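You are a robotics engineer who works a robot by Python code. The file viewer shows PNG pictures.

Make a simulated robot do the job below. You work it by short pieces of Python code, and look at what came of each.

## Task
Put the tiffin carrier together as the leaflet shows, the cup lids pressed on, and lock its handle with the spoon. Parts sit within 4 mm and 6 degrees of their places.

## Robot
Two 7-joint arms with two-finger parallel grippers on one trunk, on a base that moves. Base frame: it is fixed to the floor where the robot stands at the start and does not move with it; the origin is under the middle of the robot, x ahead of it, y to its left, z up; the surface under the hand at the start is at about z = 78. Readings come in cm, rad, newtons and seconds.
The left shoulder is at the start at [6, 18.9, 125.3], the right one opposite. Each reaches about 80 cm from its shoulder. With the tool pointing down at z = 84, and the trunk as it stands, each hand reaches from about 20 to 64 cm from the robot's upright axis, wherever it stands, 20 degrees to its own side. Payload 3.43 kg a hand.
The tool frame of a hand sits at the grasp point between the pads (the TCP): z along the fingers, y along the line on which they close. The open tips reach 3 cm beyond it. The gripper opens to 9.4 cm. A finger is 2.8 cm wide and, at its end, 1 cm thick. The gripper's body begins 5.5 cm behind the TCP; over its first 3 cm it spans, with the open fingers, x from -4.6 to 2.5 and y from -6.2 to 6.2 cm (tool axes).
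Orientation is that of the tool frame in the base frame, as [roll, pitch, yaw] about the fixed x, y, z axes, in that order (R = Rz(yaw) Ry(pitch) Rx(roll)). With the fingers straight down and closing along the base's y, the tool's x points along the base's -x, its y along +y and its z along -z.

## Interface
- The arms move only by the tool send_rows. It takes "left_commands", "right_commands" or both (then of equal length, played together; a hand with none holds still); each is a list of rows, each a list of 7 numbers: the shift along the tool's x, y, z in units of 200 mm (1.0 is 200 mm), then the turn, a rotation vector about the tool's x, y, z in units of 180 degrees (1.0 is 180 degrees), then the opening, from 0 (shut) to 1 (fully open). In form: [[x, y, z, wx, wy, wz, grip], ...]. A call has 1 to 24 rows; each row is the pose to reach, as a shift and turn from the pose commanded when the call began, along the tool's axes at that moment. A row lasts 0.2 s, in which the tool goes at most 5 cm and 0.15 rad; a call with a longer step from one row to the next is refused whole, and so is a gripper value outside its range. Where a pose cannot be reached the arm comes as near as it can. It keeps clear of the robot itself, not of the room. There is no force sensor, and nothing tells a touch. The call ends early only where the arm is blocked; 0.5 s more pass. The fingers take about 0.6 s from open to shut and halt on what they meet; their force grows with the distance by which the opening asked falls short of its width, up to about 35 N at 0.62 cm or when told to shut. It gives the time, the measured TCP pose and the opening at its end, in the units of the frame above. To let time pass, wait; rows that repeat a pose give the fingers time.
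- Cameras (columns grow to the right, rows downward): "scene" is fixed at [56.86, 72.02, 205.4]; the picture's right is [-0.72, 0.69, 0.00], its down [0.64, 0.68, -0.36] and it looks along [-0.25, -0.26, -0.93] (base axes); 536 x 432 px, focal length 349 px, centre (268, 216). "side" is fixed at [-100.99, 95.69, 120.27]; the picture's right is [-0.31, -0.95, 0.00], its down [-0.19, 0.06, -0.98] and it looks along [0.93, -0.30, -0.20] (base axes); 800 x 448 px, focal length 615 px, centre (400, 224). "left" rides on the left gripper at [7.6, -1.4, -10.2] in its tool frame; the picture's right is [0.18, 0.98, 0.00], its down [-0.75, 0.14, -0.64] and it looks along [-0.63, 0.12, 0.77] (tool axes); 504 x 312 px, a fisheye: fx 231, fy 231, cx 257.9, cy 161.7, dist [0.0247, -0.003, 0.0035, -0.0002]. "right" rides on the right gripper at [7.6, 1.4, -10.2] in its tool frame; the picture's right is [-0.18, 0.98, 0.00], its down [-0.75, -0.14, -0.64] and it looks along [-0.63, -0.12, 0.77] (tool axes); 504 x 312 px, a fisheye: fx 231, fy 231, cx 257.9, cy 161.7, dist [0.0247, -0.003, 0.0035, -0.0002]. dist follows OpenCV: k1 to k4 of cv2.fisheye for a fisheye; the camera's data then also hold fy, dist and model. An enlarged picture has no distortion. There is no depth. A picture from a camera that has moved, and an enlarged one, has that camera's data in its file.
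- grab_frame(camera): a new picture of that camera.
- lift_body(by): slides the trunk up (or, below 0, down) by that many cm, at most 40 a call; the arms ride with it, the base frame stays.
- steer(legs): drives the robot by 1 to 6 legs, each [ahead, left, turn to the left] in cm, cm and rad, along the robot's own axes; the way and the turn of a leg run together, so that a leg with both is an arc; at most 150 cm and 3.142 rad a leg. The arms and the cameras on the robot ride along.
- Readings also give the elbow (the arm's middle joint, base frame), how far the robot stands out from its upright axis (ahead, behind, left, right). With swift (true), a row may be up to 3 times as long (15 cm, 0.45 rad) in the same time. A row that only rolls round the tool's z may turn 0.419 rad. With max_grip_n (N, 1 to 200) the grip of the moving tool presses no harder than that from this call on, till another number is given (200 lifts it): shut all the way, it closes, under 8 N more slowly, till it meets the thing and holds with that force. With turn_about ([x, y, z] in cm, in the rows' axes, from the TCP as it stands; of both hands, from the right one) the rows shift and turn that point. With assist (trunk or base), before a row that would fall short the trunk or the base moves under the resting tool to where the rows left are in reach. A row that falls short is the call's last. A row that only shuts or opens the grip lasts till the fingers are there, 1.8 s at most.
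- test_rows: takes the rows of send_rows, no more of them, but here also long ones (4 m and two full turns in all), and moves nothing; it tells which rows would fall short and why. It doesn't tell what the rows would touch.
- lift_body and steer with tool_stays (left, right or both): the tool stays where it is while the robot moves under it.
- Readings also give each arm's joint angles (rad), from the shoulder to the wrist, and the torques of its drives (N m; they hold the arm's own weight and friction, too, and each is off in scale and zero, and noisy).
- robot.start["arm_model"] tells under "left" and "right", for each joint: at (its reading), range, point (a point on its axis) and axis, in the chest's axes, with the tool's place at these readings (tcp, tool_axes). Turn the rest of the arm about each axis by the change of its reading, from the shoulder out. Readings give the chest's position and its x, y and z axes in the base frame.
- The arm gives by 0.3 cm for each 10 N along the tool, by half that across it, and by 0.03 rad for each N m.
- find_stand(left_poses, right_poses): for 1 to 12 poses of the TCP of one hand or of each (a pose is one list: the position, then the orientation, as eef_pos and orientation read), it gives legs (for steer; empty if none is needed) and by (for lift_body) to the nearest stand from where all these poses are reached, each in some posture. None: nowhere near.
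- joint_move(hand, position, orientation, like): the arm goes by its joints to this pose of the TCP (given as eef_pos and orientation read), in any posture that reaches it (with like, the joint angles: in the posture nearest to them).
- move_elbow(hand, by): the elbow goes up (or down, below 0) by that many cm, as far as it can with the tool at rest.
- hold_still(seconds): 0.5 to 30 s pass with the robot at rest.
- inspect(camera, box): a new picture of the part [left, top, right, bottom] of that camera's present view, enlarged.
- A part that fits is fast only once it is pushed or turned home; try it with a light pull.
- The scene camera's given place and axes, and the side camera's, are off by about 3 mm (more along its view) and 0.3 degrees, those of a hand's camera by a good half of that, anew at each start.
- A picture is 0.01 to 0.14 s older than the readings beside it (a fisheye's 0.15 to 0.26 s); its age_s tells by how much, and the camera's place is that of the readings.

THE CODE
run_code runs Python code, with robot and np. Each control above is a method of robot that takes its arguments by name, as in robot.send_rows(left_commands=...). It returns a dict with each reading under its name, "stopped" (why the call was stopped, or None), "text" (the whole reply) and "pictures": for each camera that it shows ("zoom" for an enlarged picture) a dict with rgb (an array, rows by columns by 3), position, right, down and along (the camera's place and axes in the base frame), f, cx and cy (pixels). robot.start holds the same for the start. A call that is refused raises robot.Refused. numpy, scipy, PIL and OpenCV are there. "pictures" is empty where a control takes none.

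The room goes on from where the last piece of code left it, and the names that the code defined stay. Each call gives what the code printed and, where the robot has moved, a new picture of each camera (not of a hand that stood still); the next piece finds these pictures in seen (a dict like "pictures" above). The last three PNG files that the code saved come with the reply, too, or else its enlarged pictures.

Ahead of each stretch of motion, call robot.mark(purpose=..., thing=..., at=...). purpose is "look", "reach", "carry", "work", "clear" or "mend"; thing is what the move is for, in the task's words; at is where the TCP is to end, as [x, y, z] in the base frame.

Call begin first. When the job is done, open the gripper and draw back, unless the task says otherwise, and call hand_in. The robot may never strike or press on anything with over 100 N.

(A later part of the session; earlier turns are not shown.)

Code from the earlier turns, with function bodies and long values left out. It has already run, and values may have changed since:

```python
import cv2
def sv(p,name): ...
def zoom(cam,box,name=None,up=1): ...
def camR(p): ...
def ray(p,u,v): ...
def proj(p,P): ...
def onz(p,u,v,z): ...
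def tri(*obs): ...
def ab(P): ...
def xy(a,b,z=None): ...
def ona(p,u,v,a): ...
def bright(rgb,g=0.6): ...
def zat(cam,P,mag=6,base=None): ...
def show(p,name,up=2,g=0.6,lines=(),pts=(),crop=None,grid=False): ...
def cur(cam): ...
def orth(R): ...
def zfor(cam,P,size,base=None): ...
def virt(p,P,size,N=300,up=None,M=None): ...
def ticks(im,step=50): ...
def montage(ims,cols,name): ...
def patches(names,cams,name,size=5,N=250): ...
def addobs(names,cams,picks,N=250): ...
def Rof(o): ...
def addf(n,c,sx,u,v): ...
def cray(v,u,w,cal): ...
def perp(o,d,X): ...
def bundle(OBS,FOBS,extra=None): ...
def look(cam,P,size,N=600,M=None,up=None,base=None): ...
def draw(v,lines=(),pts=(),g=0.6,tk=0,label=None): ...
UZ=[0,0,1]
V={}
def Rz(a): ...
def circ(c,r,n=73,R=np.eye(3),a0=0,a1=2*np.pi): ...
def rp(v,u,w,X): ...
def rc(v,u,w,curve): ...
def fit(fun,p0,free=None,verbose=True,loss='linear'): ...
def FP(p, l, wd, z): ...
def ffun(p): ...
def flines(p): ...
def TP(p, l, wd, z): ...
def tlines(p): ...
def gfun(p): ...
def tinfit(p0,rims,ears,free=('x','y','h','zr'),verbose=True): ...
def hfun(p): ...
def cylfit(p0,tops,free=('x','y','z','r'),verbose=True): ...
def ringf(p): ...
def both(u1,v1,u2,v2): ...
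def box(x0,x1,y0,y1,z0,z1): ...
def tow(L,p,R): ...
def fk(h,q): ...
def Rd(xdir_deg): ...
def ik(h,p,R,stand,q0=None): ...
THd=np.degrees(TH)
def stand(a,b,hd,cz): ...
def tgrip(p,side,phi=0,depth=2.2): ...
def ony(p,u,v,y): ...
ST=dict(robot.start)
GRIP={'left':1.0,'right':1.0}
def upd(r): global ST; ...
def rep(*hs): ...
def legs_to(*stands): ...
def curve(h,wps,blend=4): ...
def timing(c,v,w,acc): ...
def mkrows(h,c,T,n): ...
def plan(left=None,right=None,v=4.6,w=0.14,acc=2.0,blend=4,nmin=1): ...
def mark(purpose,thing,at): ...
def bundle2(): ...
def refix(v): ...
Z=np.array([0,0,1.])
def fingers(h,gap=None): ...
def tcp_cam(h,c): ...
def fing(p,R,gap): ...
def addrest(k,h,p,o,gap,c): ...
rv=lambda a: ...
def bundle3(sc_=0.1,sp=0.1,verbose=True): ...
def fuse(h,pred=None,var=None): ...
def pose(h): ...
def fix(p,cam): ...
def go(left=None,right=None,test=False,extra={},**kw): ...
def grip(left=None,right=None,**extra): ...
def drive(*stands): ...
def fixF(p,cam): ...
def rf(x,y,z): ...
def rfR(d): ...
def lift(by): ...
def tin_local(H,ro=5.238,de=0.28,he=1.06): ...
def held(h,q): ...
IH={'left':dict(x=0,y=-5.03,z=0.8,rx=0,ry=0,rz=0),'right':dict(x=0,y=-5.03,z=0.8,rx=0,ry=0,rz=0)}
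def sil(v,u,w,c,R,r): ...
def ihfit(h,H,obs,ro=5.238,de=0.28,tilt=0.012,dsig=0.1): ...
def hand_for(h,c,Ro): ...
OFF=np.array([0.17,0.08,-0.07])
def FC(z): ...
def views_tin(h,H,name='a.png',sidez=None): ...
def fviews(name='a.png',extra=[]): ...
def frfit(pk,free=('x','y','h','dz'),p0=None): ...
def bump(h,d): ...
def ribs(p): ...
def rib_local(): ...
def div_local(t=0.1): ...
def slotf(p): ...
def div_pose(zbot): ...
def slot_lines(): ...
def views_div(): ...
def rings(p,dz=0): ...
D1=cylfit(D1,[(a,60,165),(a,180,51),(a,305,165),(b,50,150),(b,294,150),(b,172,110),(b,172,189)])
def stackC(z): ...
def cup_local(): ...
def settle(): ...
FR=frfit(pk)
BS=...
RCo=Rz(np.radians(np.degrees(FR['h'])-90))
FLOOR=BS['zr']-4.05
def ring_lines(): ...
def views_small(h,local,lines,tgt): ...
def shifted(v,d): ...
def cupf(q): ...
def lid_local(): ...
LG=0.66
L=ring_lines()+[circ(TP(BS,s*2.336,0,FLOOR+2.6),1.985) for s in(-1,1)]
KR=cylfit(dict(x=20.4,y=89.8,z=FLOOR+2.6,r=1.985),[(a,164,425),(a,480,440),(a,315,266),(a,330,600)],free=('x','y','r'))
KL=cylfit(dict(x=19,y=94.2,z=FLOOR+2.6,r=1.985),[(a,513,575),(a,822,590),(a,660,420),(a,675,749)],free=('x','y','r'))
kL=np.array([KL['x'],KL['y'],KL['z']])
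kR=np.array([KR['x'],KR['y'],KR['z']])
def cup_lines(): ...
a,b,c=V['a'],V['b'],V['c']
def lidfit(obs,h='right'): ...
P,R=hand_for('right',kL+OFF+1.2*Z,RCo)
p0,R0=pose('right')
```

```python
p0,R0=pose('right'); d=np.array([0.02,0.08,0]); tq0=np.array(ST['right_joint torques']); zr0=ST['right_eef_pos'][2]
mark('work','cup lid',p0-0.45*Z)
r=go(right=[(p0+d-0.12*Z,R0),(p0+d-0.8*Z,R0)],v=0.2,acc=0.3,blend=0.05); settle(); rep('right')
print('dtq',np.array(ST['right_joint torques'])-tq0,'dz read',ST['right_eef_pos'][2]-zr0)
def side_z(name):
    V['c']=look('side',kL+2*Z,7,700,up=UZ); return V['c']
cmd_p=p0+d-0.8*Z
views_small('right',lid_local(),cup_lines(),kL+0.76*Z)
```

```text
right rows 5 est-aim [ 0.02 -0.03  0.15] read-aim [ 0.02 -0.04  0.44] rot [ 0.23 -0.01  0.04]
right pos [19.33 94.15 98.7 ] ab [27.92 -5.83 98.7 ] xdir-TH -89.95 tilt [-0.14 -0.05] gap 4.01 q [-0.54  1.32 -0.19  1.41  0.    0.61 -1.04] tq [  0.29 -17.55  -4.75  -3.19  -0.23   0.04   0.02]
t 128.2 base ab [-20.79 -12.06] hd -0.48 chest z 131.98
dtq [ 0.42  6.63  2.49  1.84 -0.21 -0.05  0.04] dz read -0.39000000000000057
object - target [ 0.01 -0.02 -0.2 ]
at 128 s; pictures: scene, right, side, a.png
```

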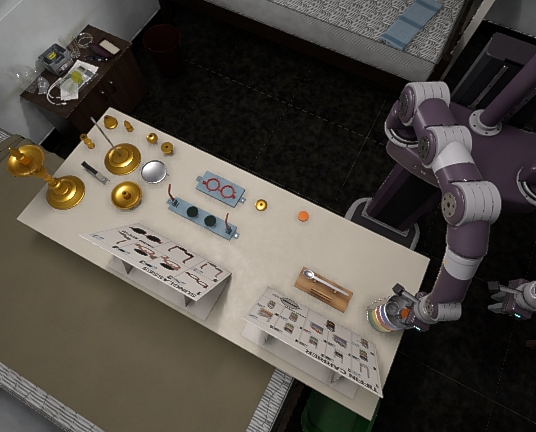

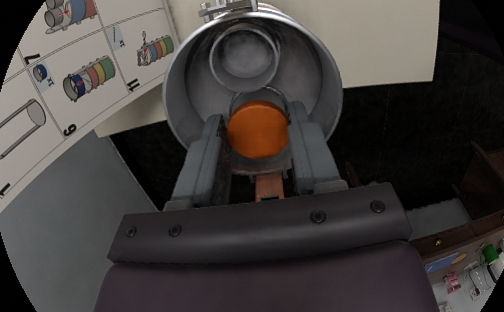

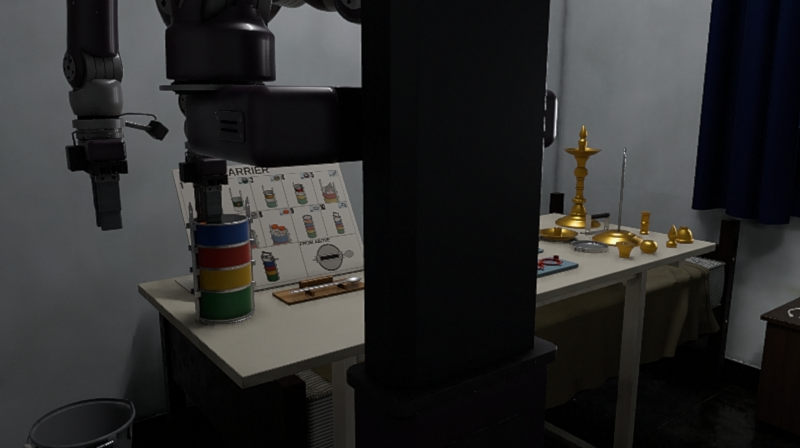

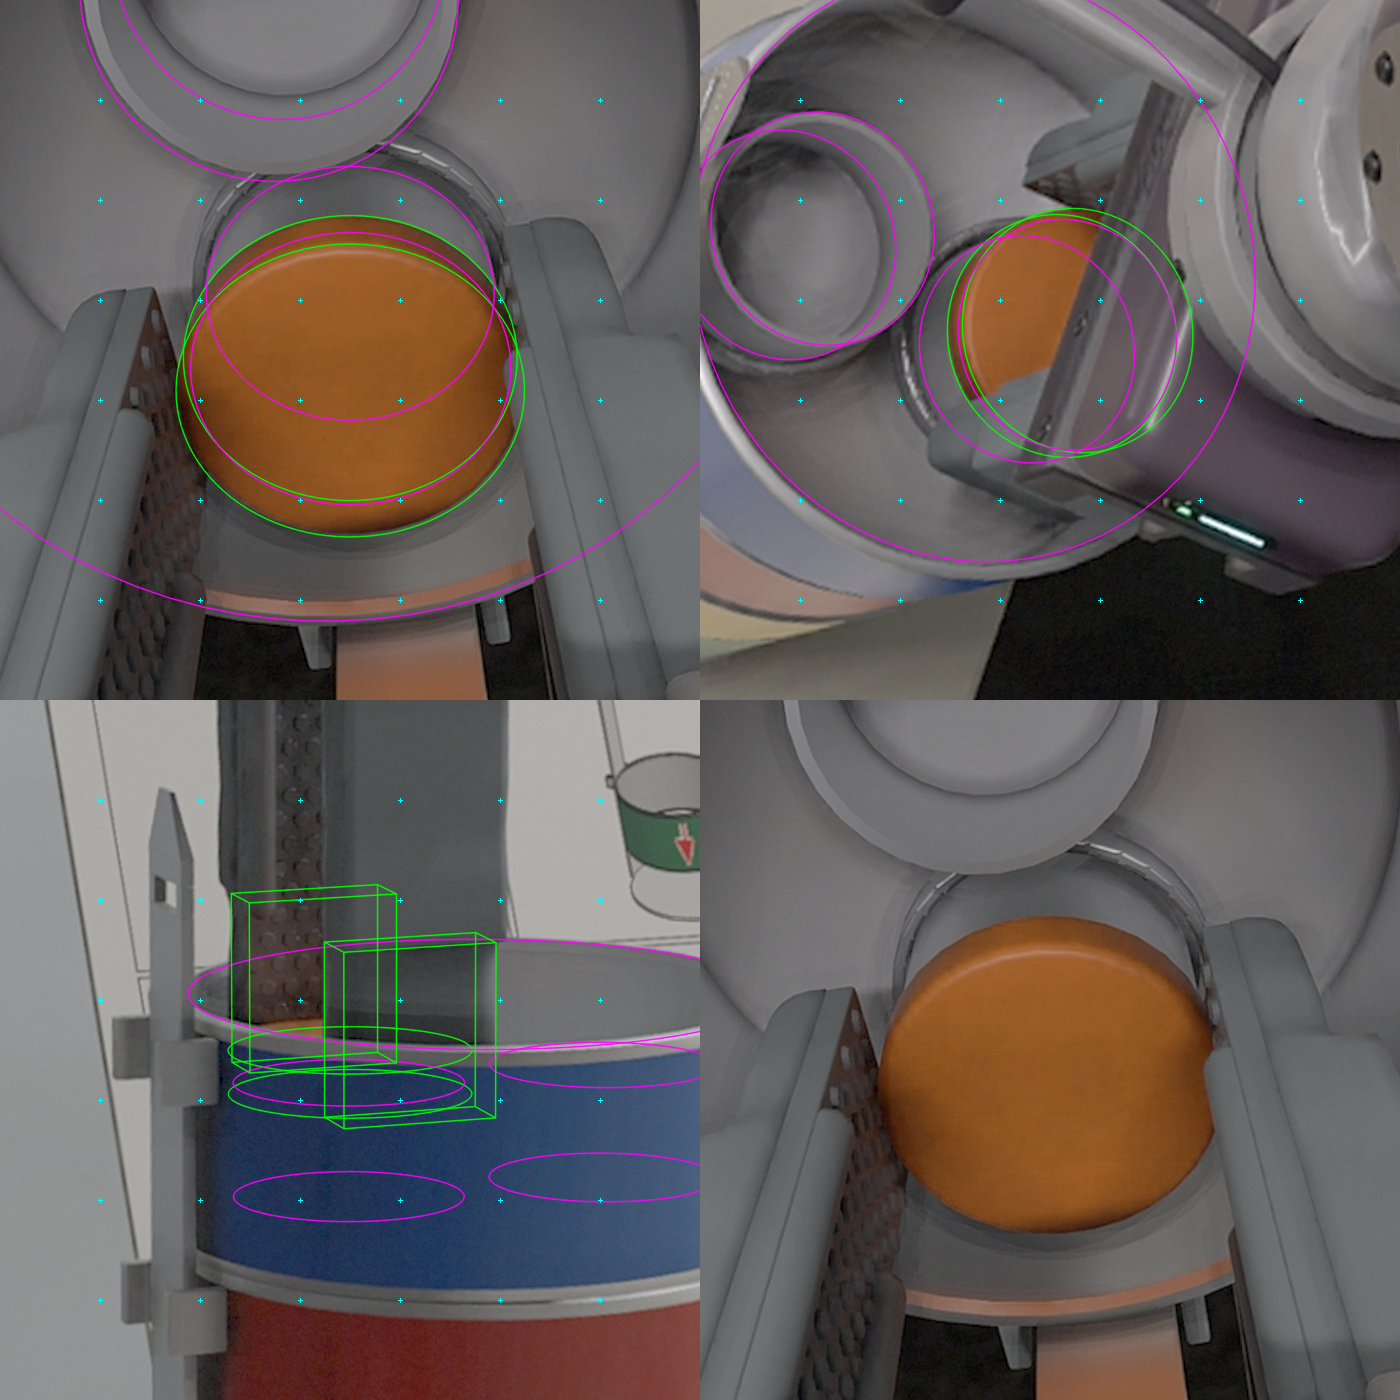

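```python
def raw(h,dz,n=2,g=None):
    """straight up (+) or down (-) from the commanded pose"""
    R=pose(h)[1]; e=R.T@np.array([0,0,dz])/20
    r=upd(robot.send_rows(**{h+'_commands':[[float(x) for x in e*(k+1)/n]+[0,0,0,GRIP[h] if g is None else g] for k in range(n)]})); return r
v0=look('side',kL+1.5*Z,6,700,up=UZ); zr1=ST['right_eef_pos'][2]
r=raw('right',-0.4,2); settle()
print('dtq',np.array(ST['right_joint torques'])-tq0,'dz read',ST['right_eef_pos'][2]-zr1)
v1=look('side',kL+1.5*Z,6,700,up=UZ)
L=[circ(kL+0.72*Z,2.07,97)]
montage([draw(v0,L,tk=100,g=0.45),draw(v1,L,tk=100,g=0.45)],2,'a.png')
```

```text
dtq [ 0.37 10.77  4.15  2.71 -0.15 -0.24  0.04] dz read -0.01999999999999602
at 129 s; pictures: scene, side, a.png
```

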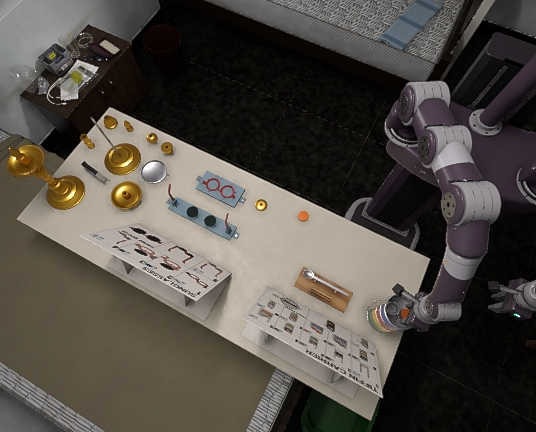

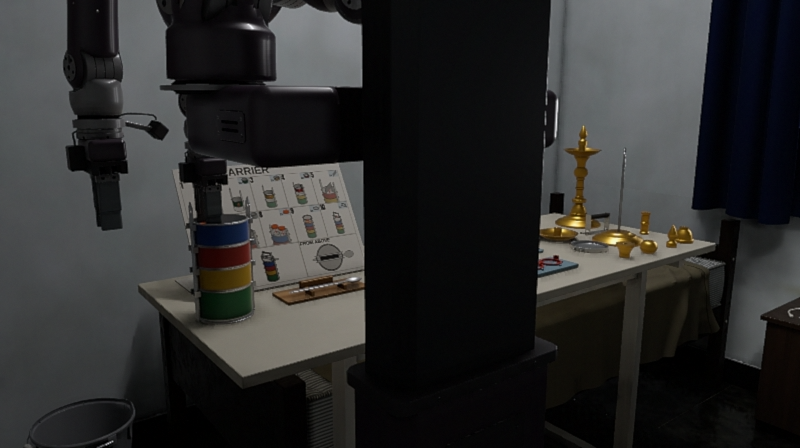

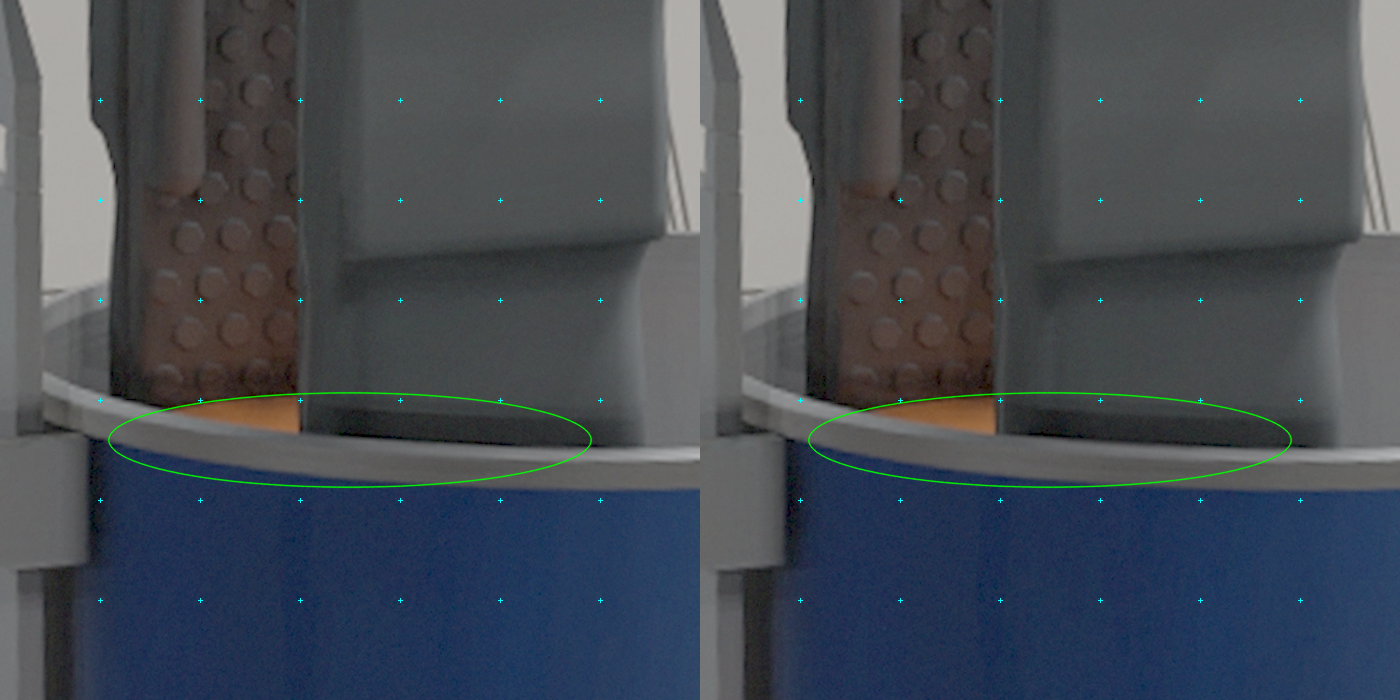

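```python
rep()
```

```text
left pos [ -0.17 108.88 103.81] ab [ 14.04  14.28 103.81] xdir-TH -90.67 tilt [-0.05 -0.36] gap 2.41 q [0.27 0.35 0.79 1.82 0.02 0.18 1.28] tq [  0.3  -10.98  -7.04  -1.73   0.     0.02  -0.15]
right pos [19.33 94.15 98.7 ] ab [27.92 -5.83 98.7 ] xdir-TH -89.95 tilt [-0.14 -0.05] gap 4.01 q [-0.54  1.32 -0.19  1.41  0.    0.61 -1.04] tq [  0.24 -13.41  -3.09  -2.32  -0.17  -0.15   0.02]
t 129.4 base ab [-20.79 -12.06] hd -0.48 chest z 131.95
at 129 s; pictures: none, as the robot has not moved
```

```python
v1=look('scene',np.array([19.7,92,96.5]),16,600); v2=look('scene',np.array([D1['x'],D1['y'],D1['z']]),12,600); v3=look('side',np.array([19.7,92,97.5]),16,600,up=UZ)
montage([draw(v1,cup_lines()),draw(v2,[circ([D1['x'],D1['y'],D1['z']],2.09)]),draw(v3),cv2.resize(cur('scene')['rgb'],(600,484))],2,'a.png')
```

```text
at 129 s; pictures: a.png
```

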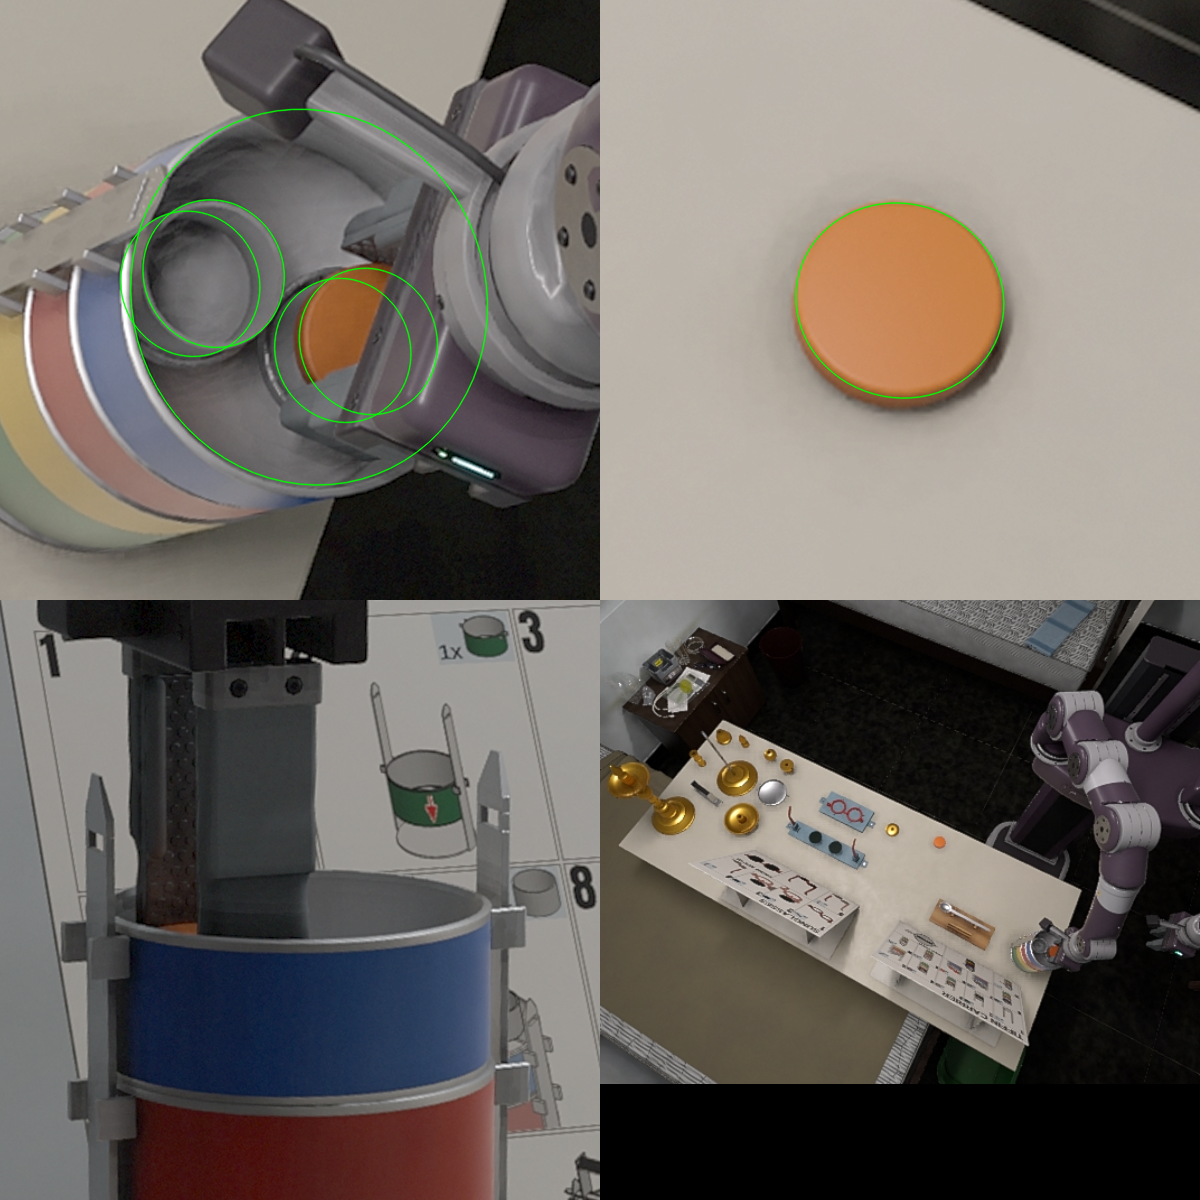

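```python
P0=kL+OFF-0.3*Z
vb=look('right',P0,8,700); vsb=look('scene',kL-0.5*Z,8,700)
mark('work','cup lid: light pull to try it',[19.33,94.15,99.2])
r=raw('right',0.75+0.35,2); print(ST['right_eef_pos'],ST['right_joint torques'],ST['right_finger_gap'])
va=look('right',P0+0.35*Z,8,700); vsa=look('scene',kL-0.5*Z,8,700)
montage([draw(vb,tk=100),draw(va,tk=100),draw(vsb,tk=100),draw(vsa,tk=100)],2,'a.png')
```

```text
[19.21, 94.17, 99.31] [0.02, -23.66, -7.47, -5.05, -0.04, 0.14, -0.04] 4.01
at 130 s; pictures: scene, right, side, a.png
```

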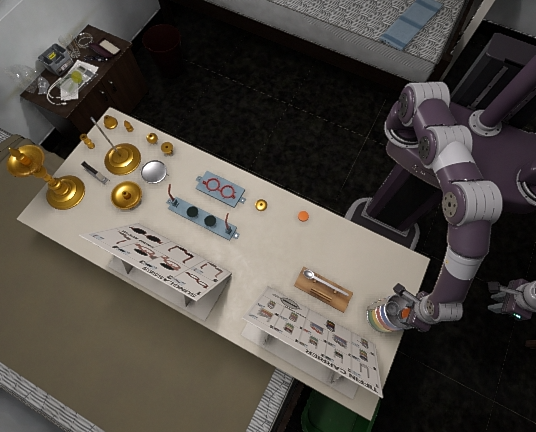

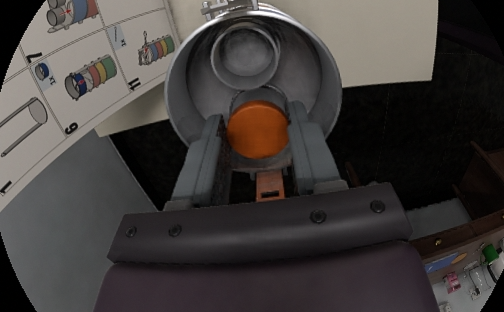

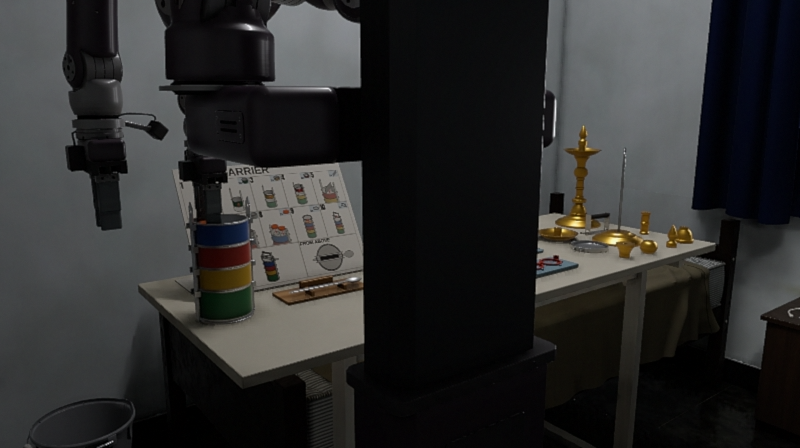

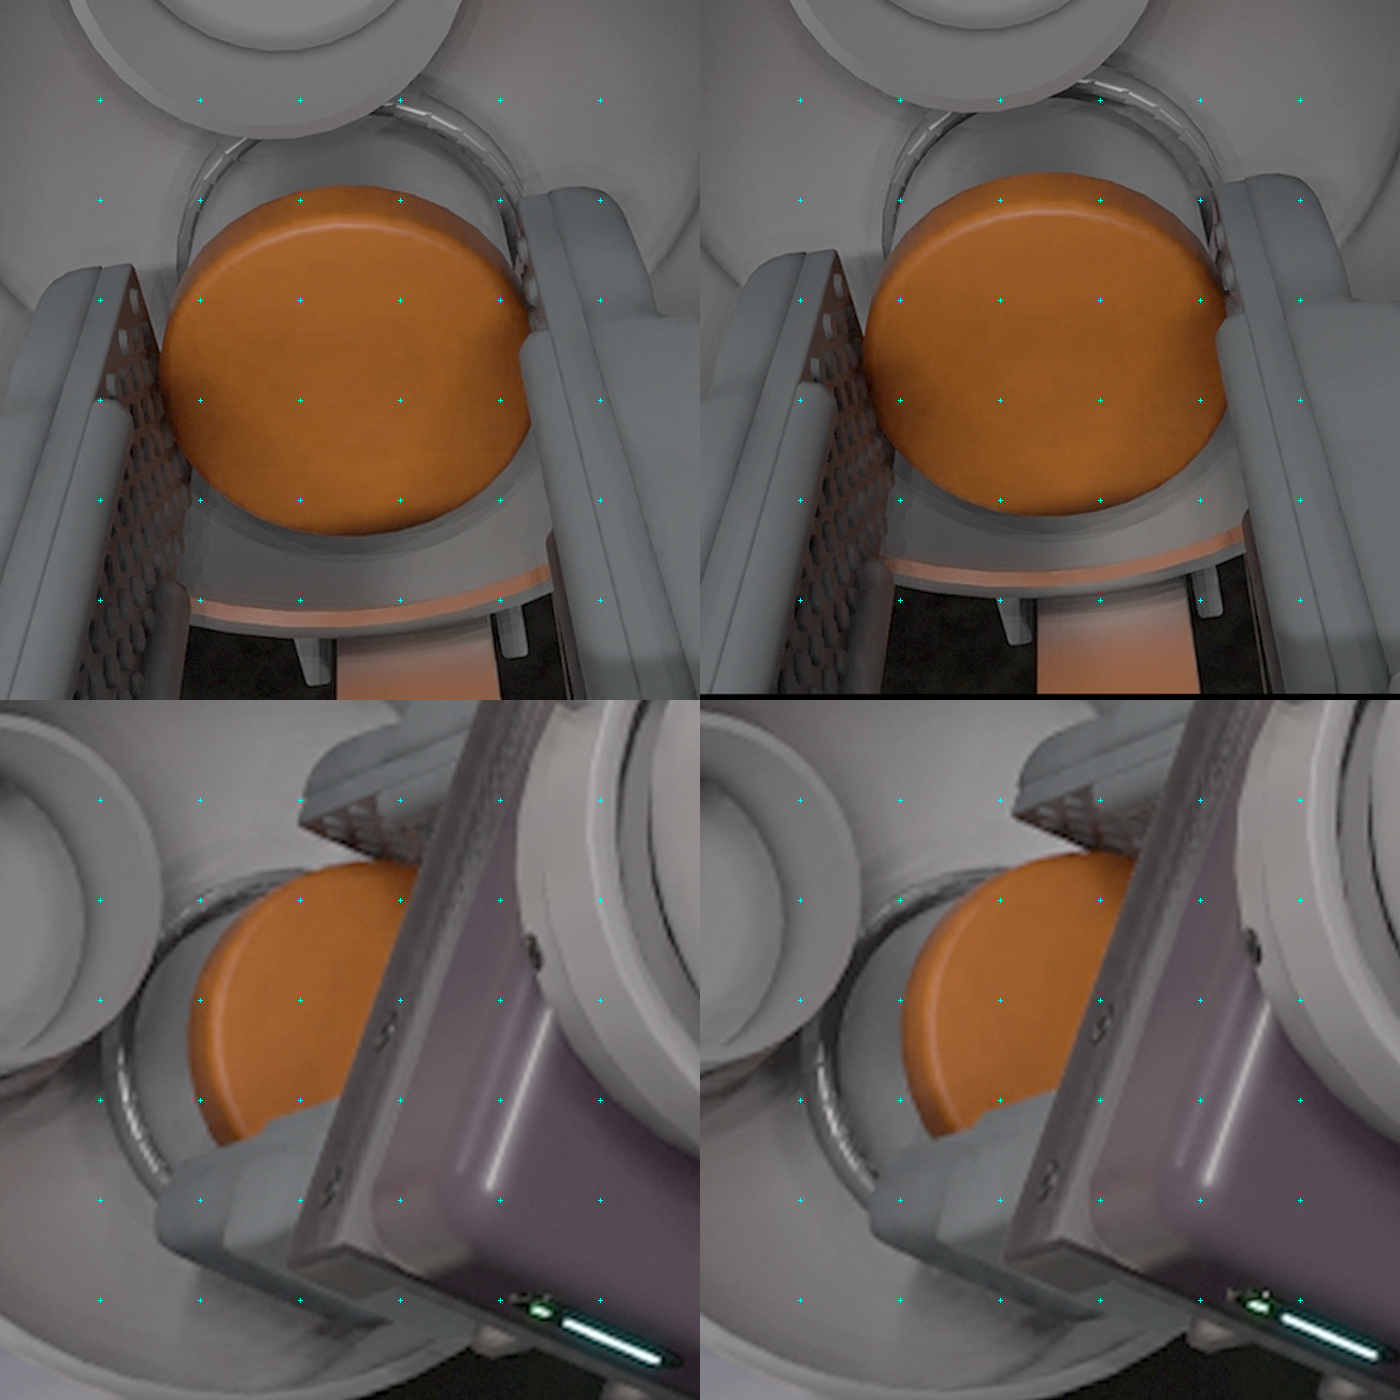

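```python
def Kof(v): return np.array([[v['f'],0,v['cx']],[0,v['f'],v['cy']],[0,0,1]])
def Rcam(v): return np.stack([v['right'],v['down'],v['along']],1)
Hh=Kof(vb)@Rcam(vb).T@Rcam(va)@np.linalg.inv(Kof(va))
wa=cv2.warpPerspective(va['rgb'],Hh,(700,700))
def enh(a): 
    a=a[30:260,160:560].astype(float); a=np.clip((a-30)/110,0,1)*255; a=cv2.resize(a.astype('uint8'),None,fx=3,fy=3,interpolation=cv2.INTER_CUBIC); ticks(a,100); return a
montage([enh(vb['rgb']),enh(wa)],1,'a.png')
```

```text
at 130 s; pictures: a.png
```

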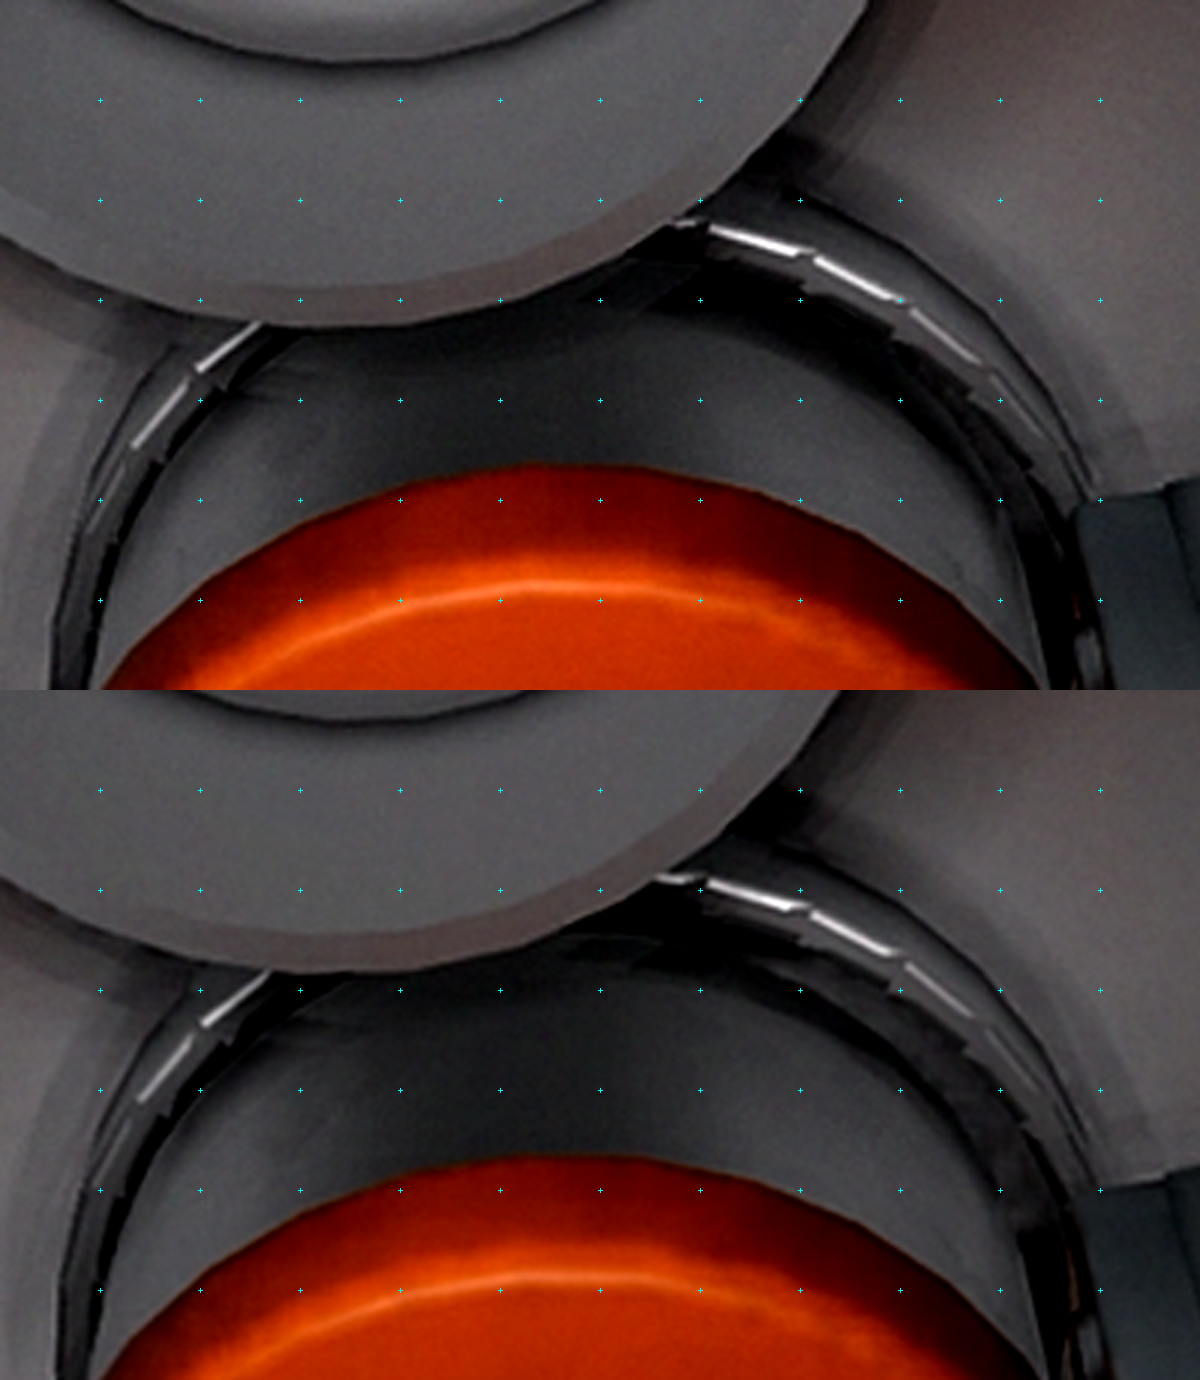

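```python
mark('carry','cup with its lid: set back in its ring',[19.33,94.15,98.9])
r=raw('right',-0.42,1); print(ST['right_eef_pos'],ST['right_joint torques'],ST['right_finger_gap'])
mark('clear','first cup lid',[19.33,94.15,98.9])
r=grip(right=4.6); print(ST['right_finger_gap'])
fuse('right'); rep('right')
va=look('right',P0,8,700); vsa=look('scene',kL-0.5*Z,8,700)
montage([draw(vb,tk=100),draw(va,tk=100),draw(vsb,tk=100),draw(vsa,tk=100)],2,'a.png')
```

```text
[19.46, 94.14, 98.97] [0.12, -23.26, -6.57, -4.28, 0.0, -0.01, -0.04] 4.01
4.62
right pos [19.26 94.04 98.79] ab [27.81 -5.92 98.79] xdir-TH -90.00 tilt [-0.5   0.09] gap 4.62 q [-0.54  1.31 -0.19  1.41  0.01  0.61 -1.05] tq [ -0.58 -24.35  -7.46  -5.11  -0.1    0.11   0.04]
t 131.3 base ab [-20.79 -12.06] hd -0.48 chest z 131.93
at 131 s; pictures: scene, right, side, a.png
```

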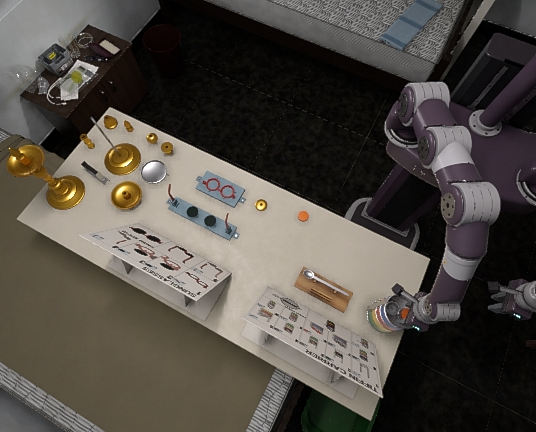

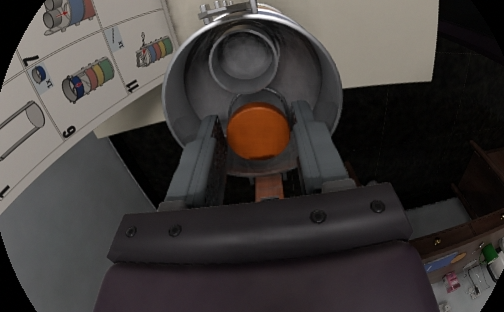

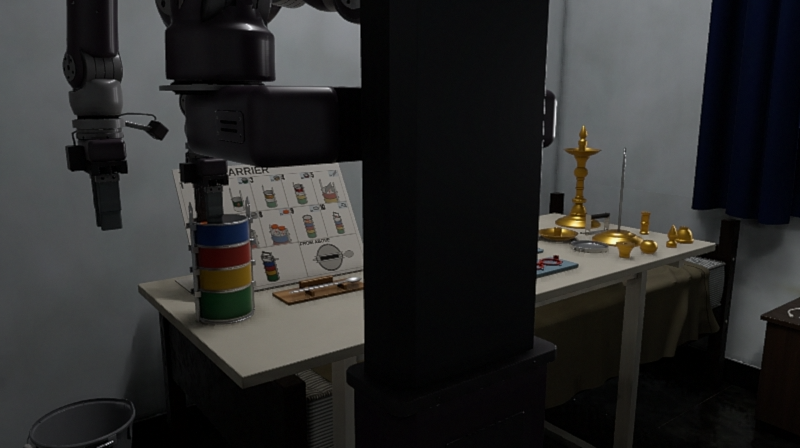

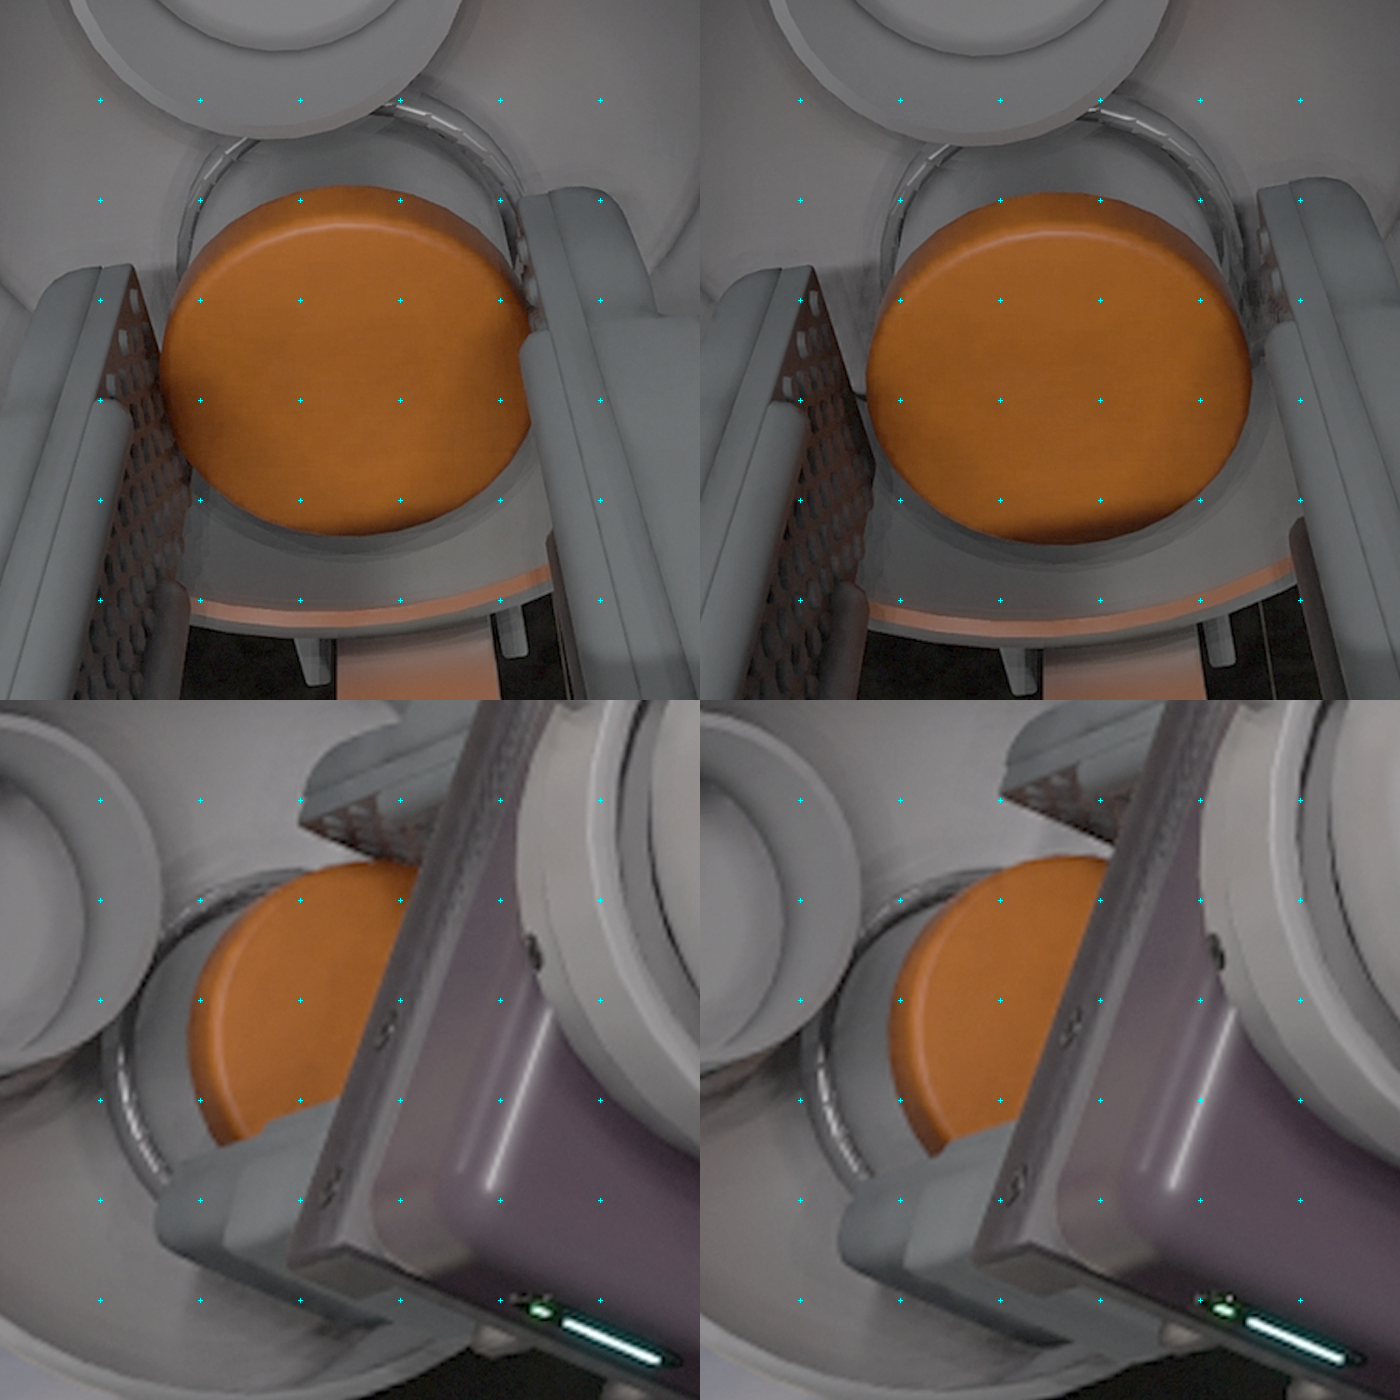

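```python
R1=Rd(THd-90); c1=np.array([D1['x'],D1['y'],D1['z']])+OFF
G1=c1+(3-LG)*Z-0.35*R1[:,0]
p,R=pose('right')
wp=[(p+8.8*Z,R,4.6),(xy(22,-20,107),R1,5.2),(G1+9*Z,R1,5.6),(G1+1.6*Z,R1,5.6)]
rows=go(right=wp,test=True,blend=5)
print(G1, ik('right',G1,R1,np.r_[ST['robot x, y, heading'],ST['chest position'][2]]))
```

```text
rows 17
every row is in reach
[13.19 46.87 81.33] (array([ 0.66,  1.03,  1.1 ,  1.02,  1.91, -0.  ,  2.13]), 0.0)
at 131 s; pictures: scene, side
```

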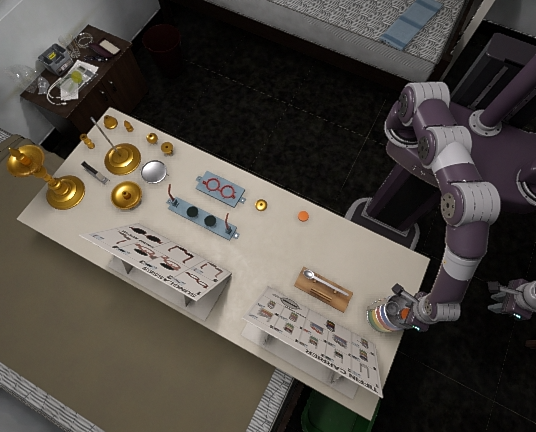

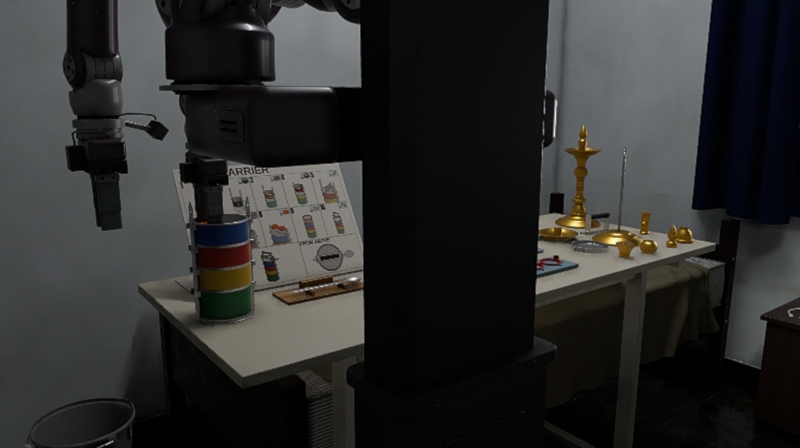

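```python
mark('reach','second cup lid',G1+1.6*Z)
r=go(right=wp,blend=5,acc=1.6)
rep('right')
V['a']=look('right',c1,10,700); V['b']=look('scene',c1-OFF,12,700)
LL=[circ(c1,2.09),circ(c1-0.76*Z,2.09)]
montage([draw(V['a'],LL+fingers('right'),tk=100),draw(V['b'],[l-OFF for l in LL+fingers('right')],tk=100)],2,'a.png')
```

```text
right rows 18 est-aim [ 0.35 -0.13  0.29] read-aim [ 0.39 -0.2   0.25] rot [-0.21 -0.5   0.24]
right pos [13.54 46.75 83.22] ab [  7.49 -49.01  83.22] xdir-TH -89.76 tilt [ 0.5  -0.21] gap 5.63 q [ 0.68  0.81  1.17  1.16 -0.04 -0.01 -2.22] tq [ -0.11 -15.41  -4.23  -1.98  -0.08   0.02   0.02]
t 135.5 base ab [-20.79 -12.07] hd -0.48 chest z 129.22
at 135 s; pictures: scene, right, side, a.png
```

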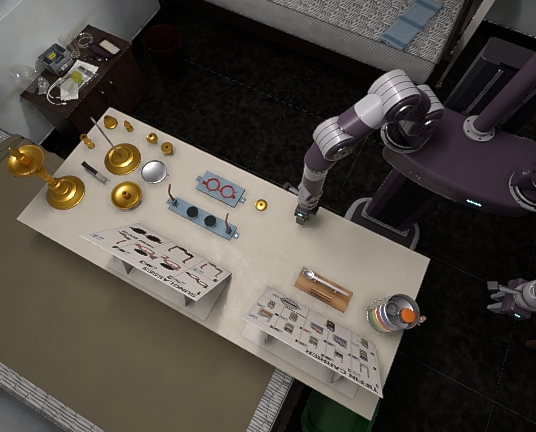

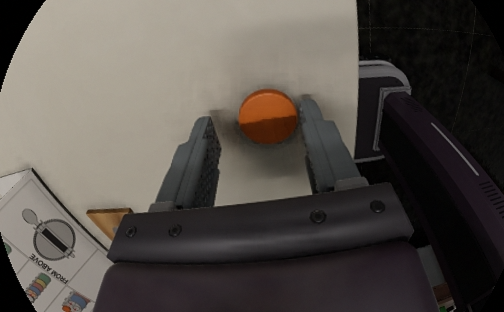

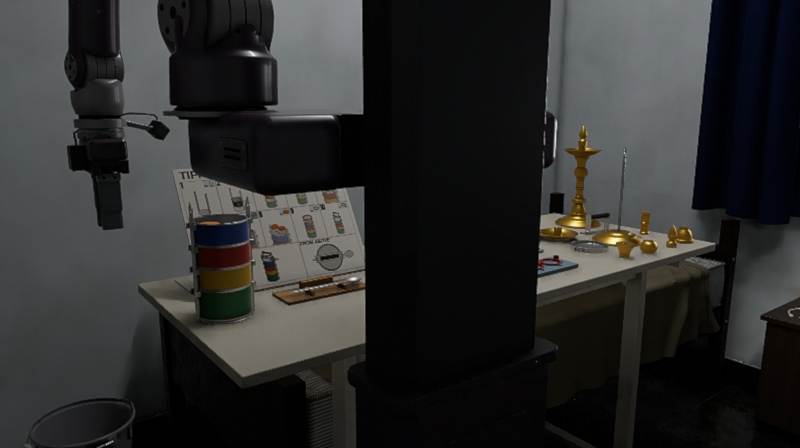

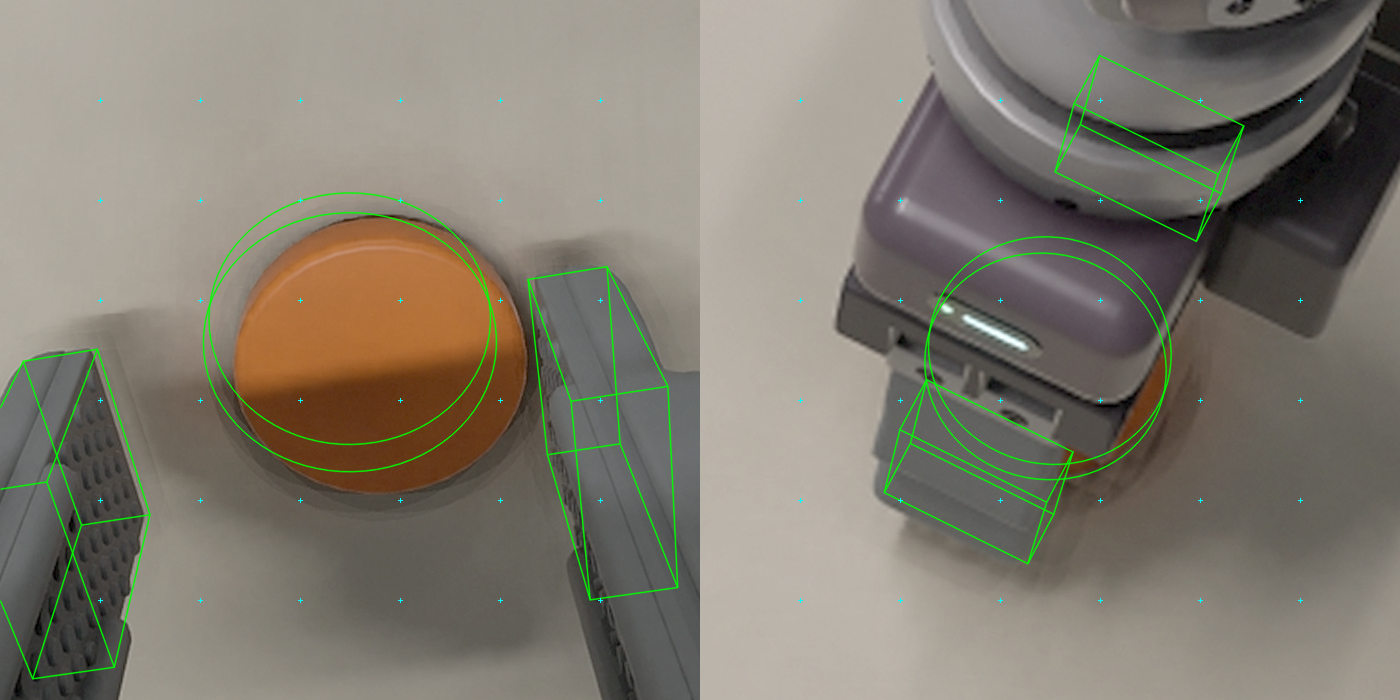

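```python
settle(); fuse('right'); rep('right')
V['a']=look('right',c1,10,700); V['b']=look('scene',c1-OFF,12,700)
montage([draw(V['a'],LL+fingers('right'),tk=100),draw(V['b'],[l-OFF for l in LL+fingers('right')],tk=100)],2,'a.png')
```

```text
right pos [13.48 46.65 83.  ] ab [  7.4  -49.08  83.  ] xdir-TH -89.72 tilt [ 0.3  -0.08] gap 5.63 q [ 0.68  0.81  1.17  1.17 -0.04 -0.01 -2.22] tq [  0.24 -16.21  -4.17  -1.38  -0.02   0.03  -0.02]
t 136.0 base ab [-20.79 -12.06] hd -0.48 chest z 129.09
at 136 s; pictures: scene, side, a.png
```

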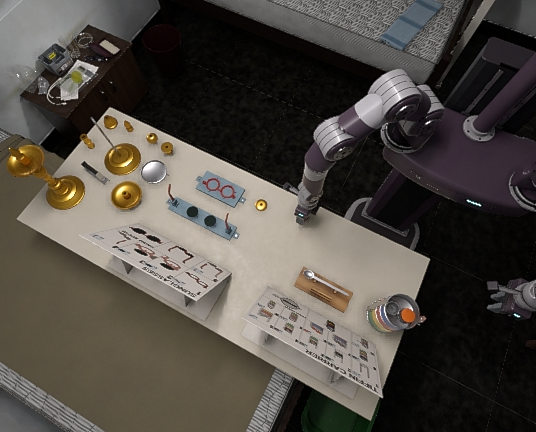

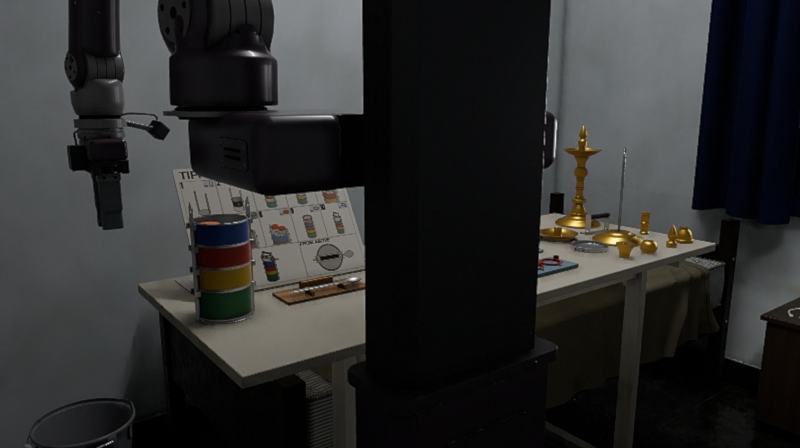

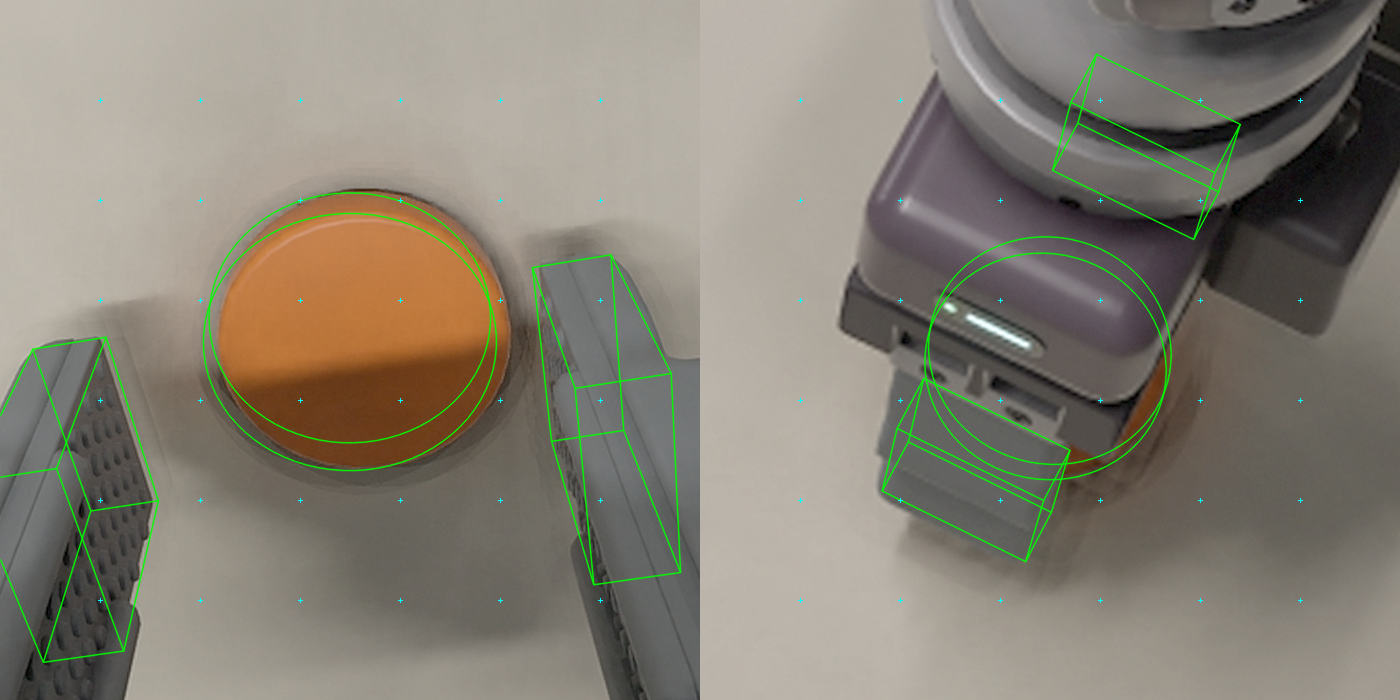

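```python
v=V['a']; pc,Rc=tcp_cam('right',cur('right'))
cl=onz(v,364,339,c1[2]) if False else None
o,d=ray(v,364.5,339.5); cl=o+d*(c1[2]-o[2])/d[2]
print('lid by hand cam',cl,'c1',c1,'tcp cam',pc,'est',pose('right')[0])
p,R=pose('right'); cl2=cl+(p-pc)*[1,1,0]; print(cl2)
G1=cl2+(3-LG)*Z-0.35*R1[:,0]
mark('reach','second cup lid',G1)
r=go(right=[(G1,R1,5.2)],v=1.0,acc=1.0)
rep('right')
V['a']=look('right',cl2,10,700); V['b']=look('scene',cl2-OFF,12,700)
LL=[circ(cl2,2.09),circ(cl2-0.76*Z,2.09)]
montage([draw(V['a'],LL+fingers('right'),tk=100),draw(V['b'],[l-OFF for l in LL+fingers('right')],tk=100)],2,'a.png')
```

```text
lid by hand cam [13.13 46.34 78.99] c1 [13.3  46.54 78.99] tcp cam [13.45 46.62 82.98] est [13.48 46.65 83.  ]
[13.16 46.37 78.99]
right rows 3 est-aim [0.05 0.06 0.01] read-aim [0.13 0.1  0.04] rot [ 0.04 -0.04  0.03]
right pos [13.1  46.75 81.33] ab [  7.08 -48.86  81.33] xdir-TH -89.97 tilt [0.04 0.04] gap 5.24 q [ 0.68  0.93  1.06  1.2  -0.01 -0.06 -2.25] tq [  0.49 -17.03  -3.6   -1.1   -0.08   0.01   0.05]
t 137.7 base ab [-20.79 -12.06] hd -0.48 chest z 129.37
at 138 s; pictures: scene, right, side, a.png
```

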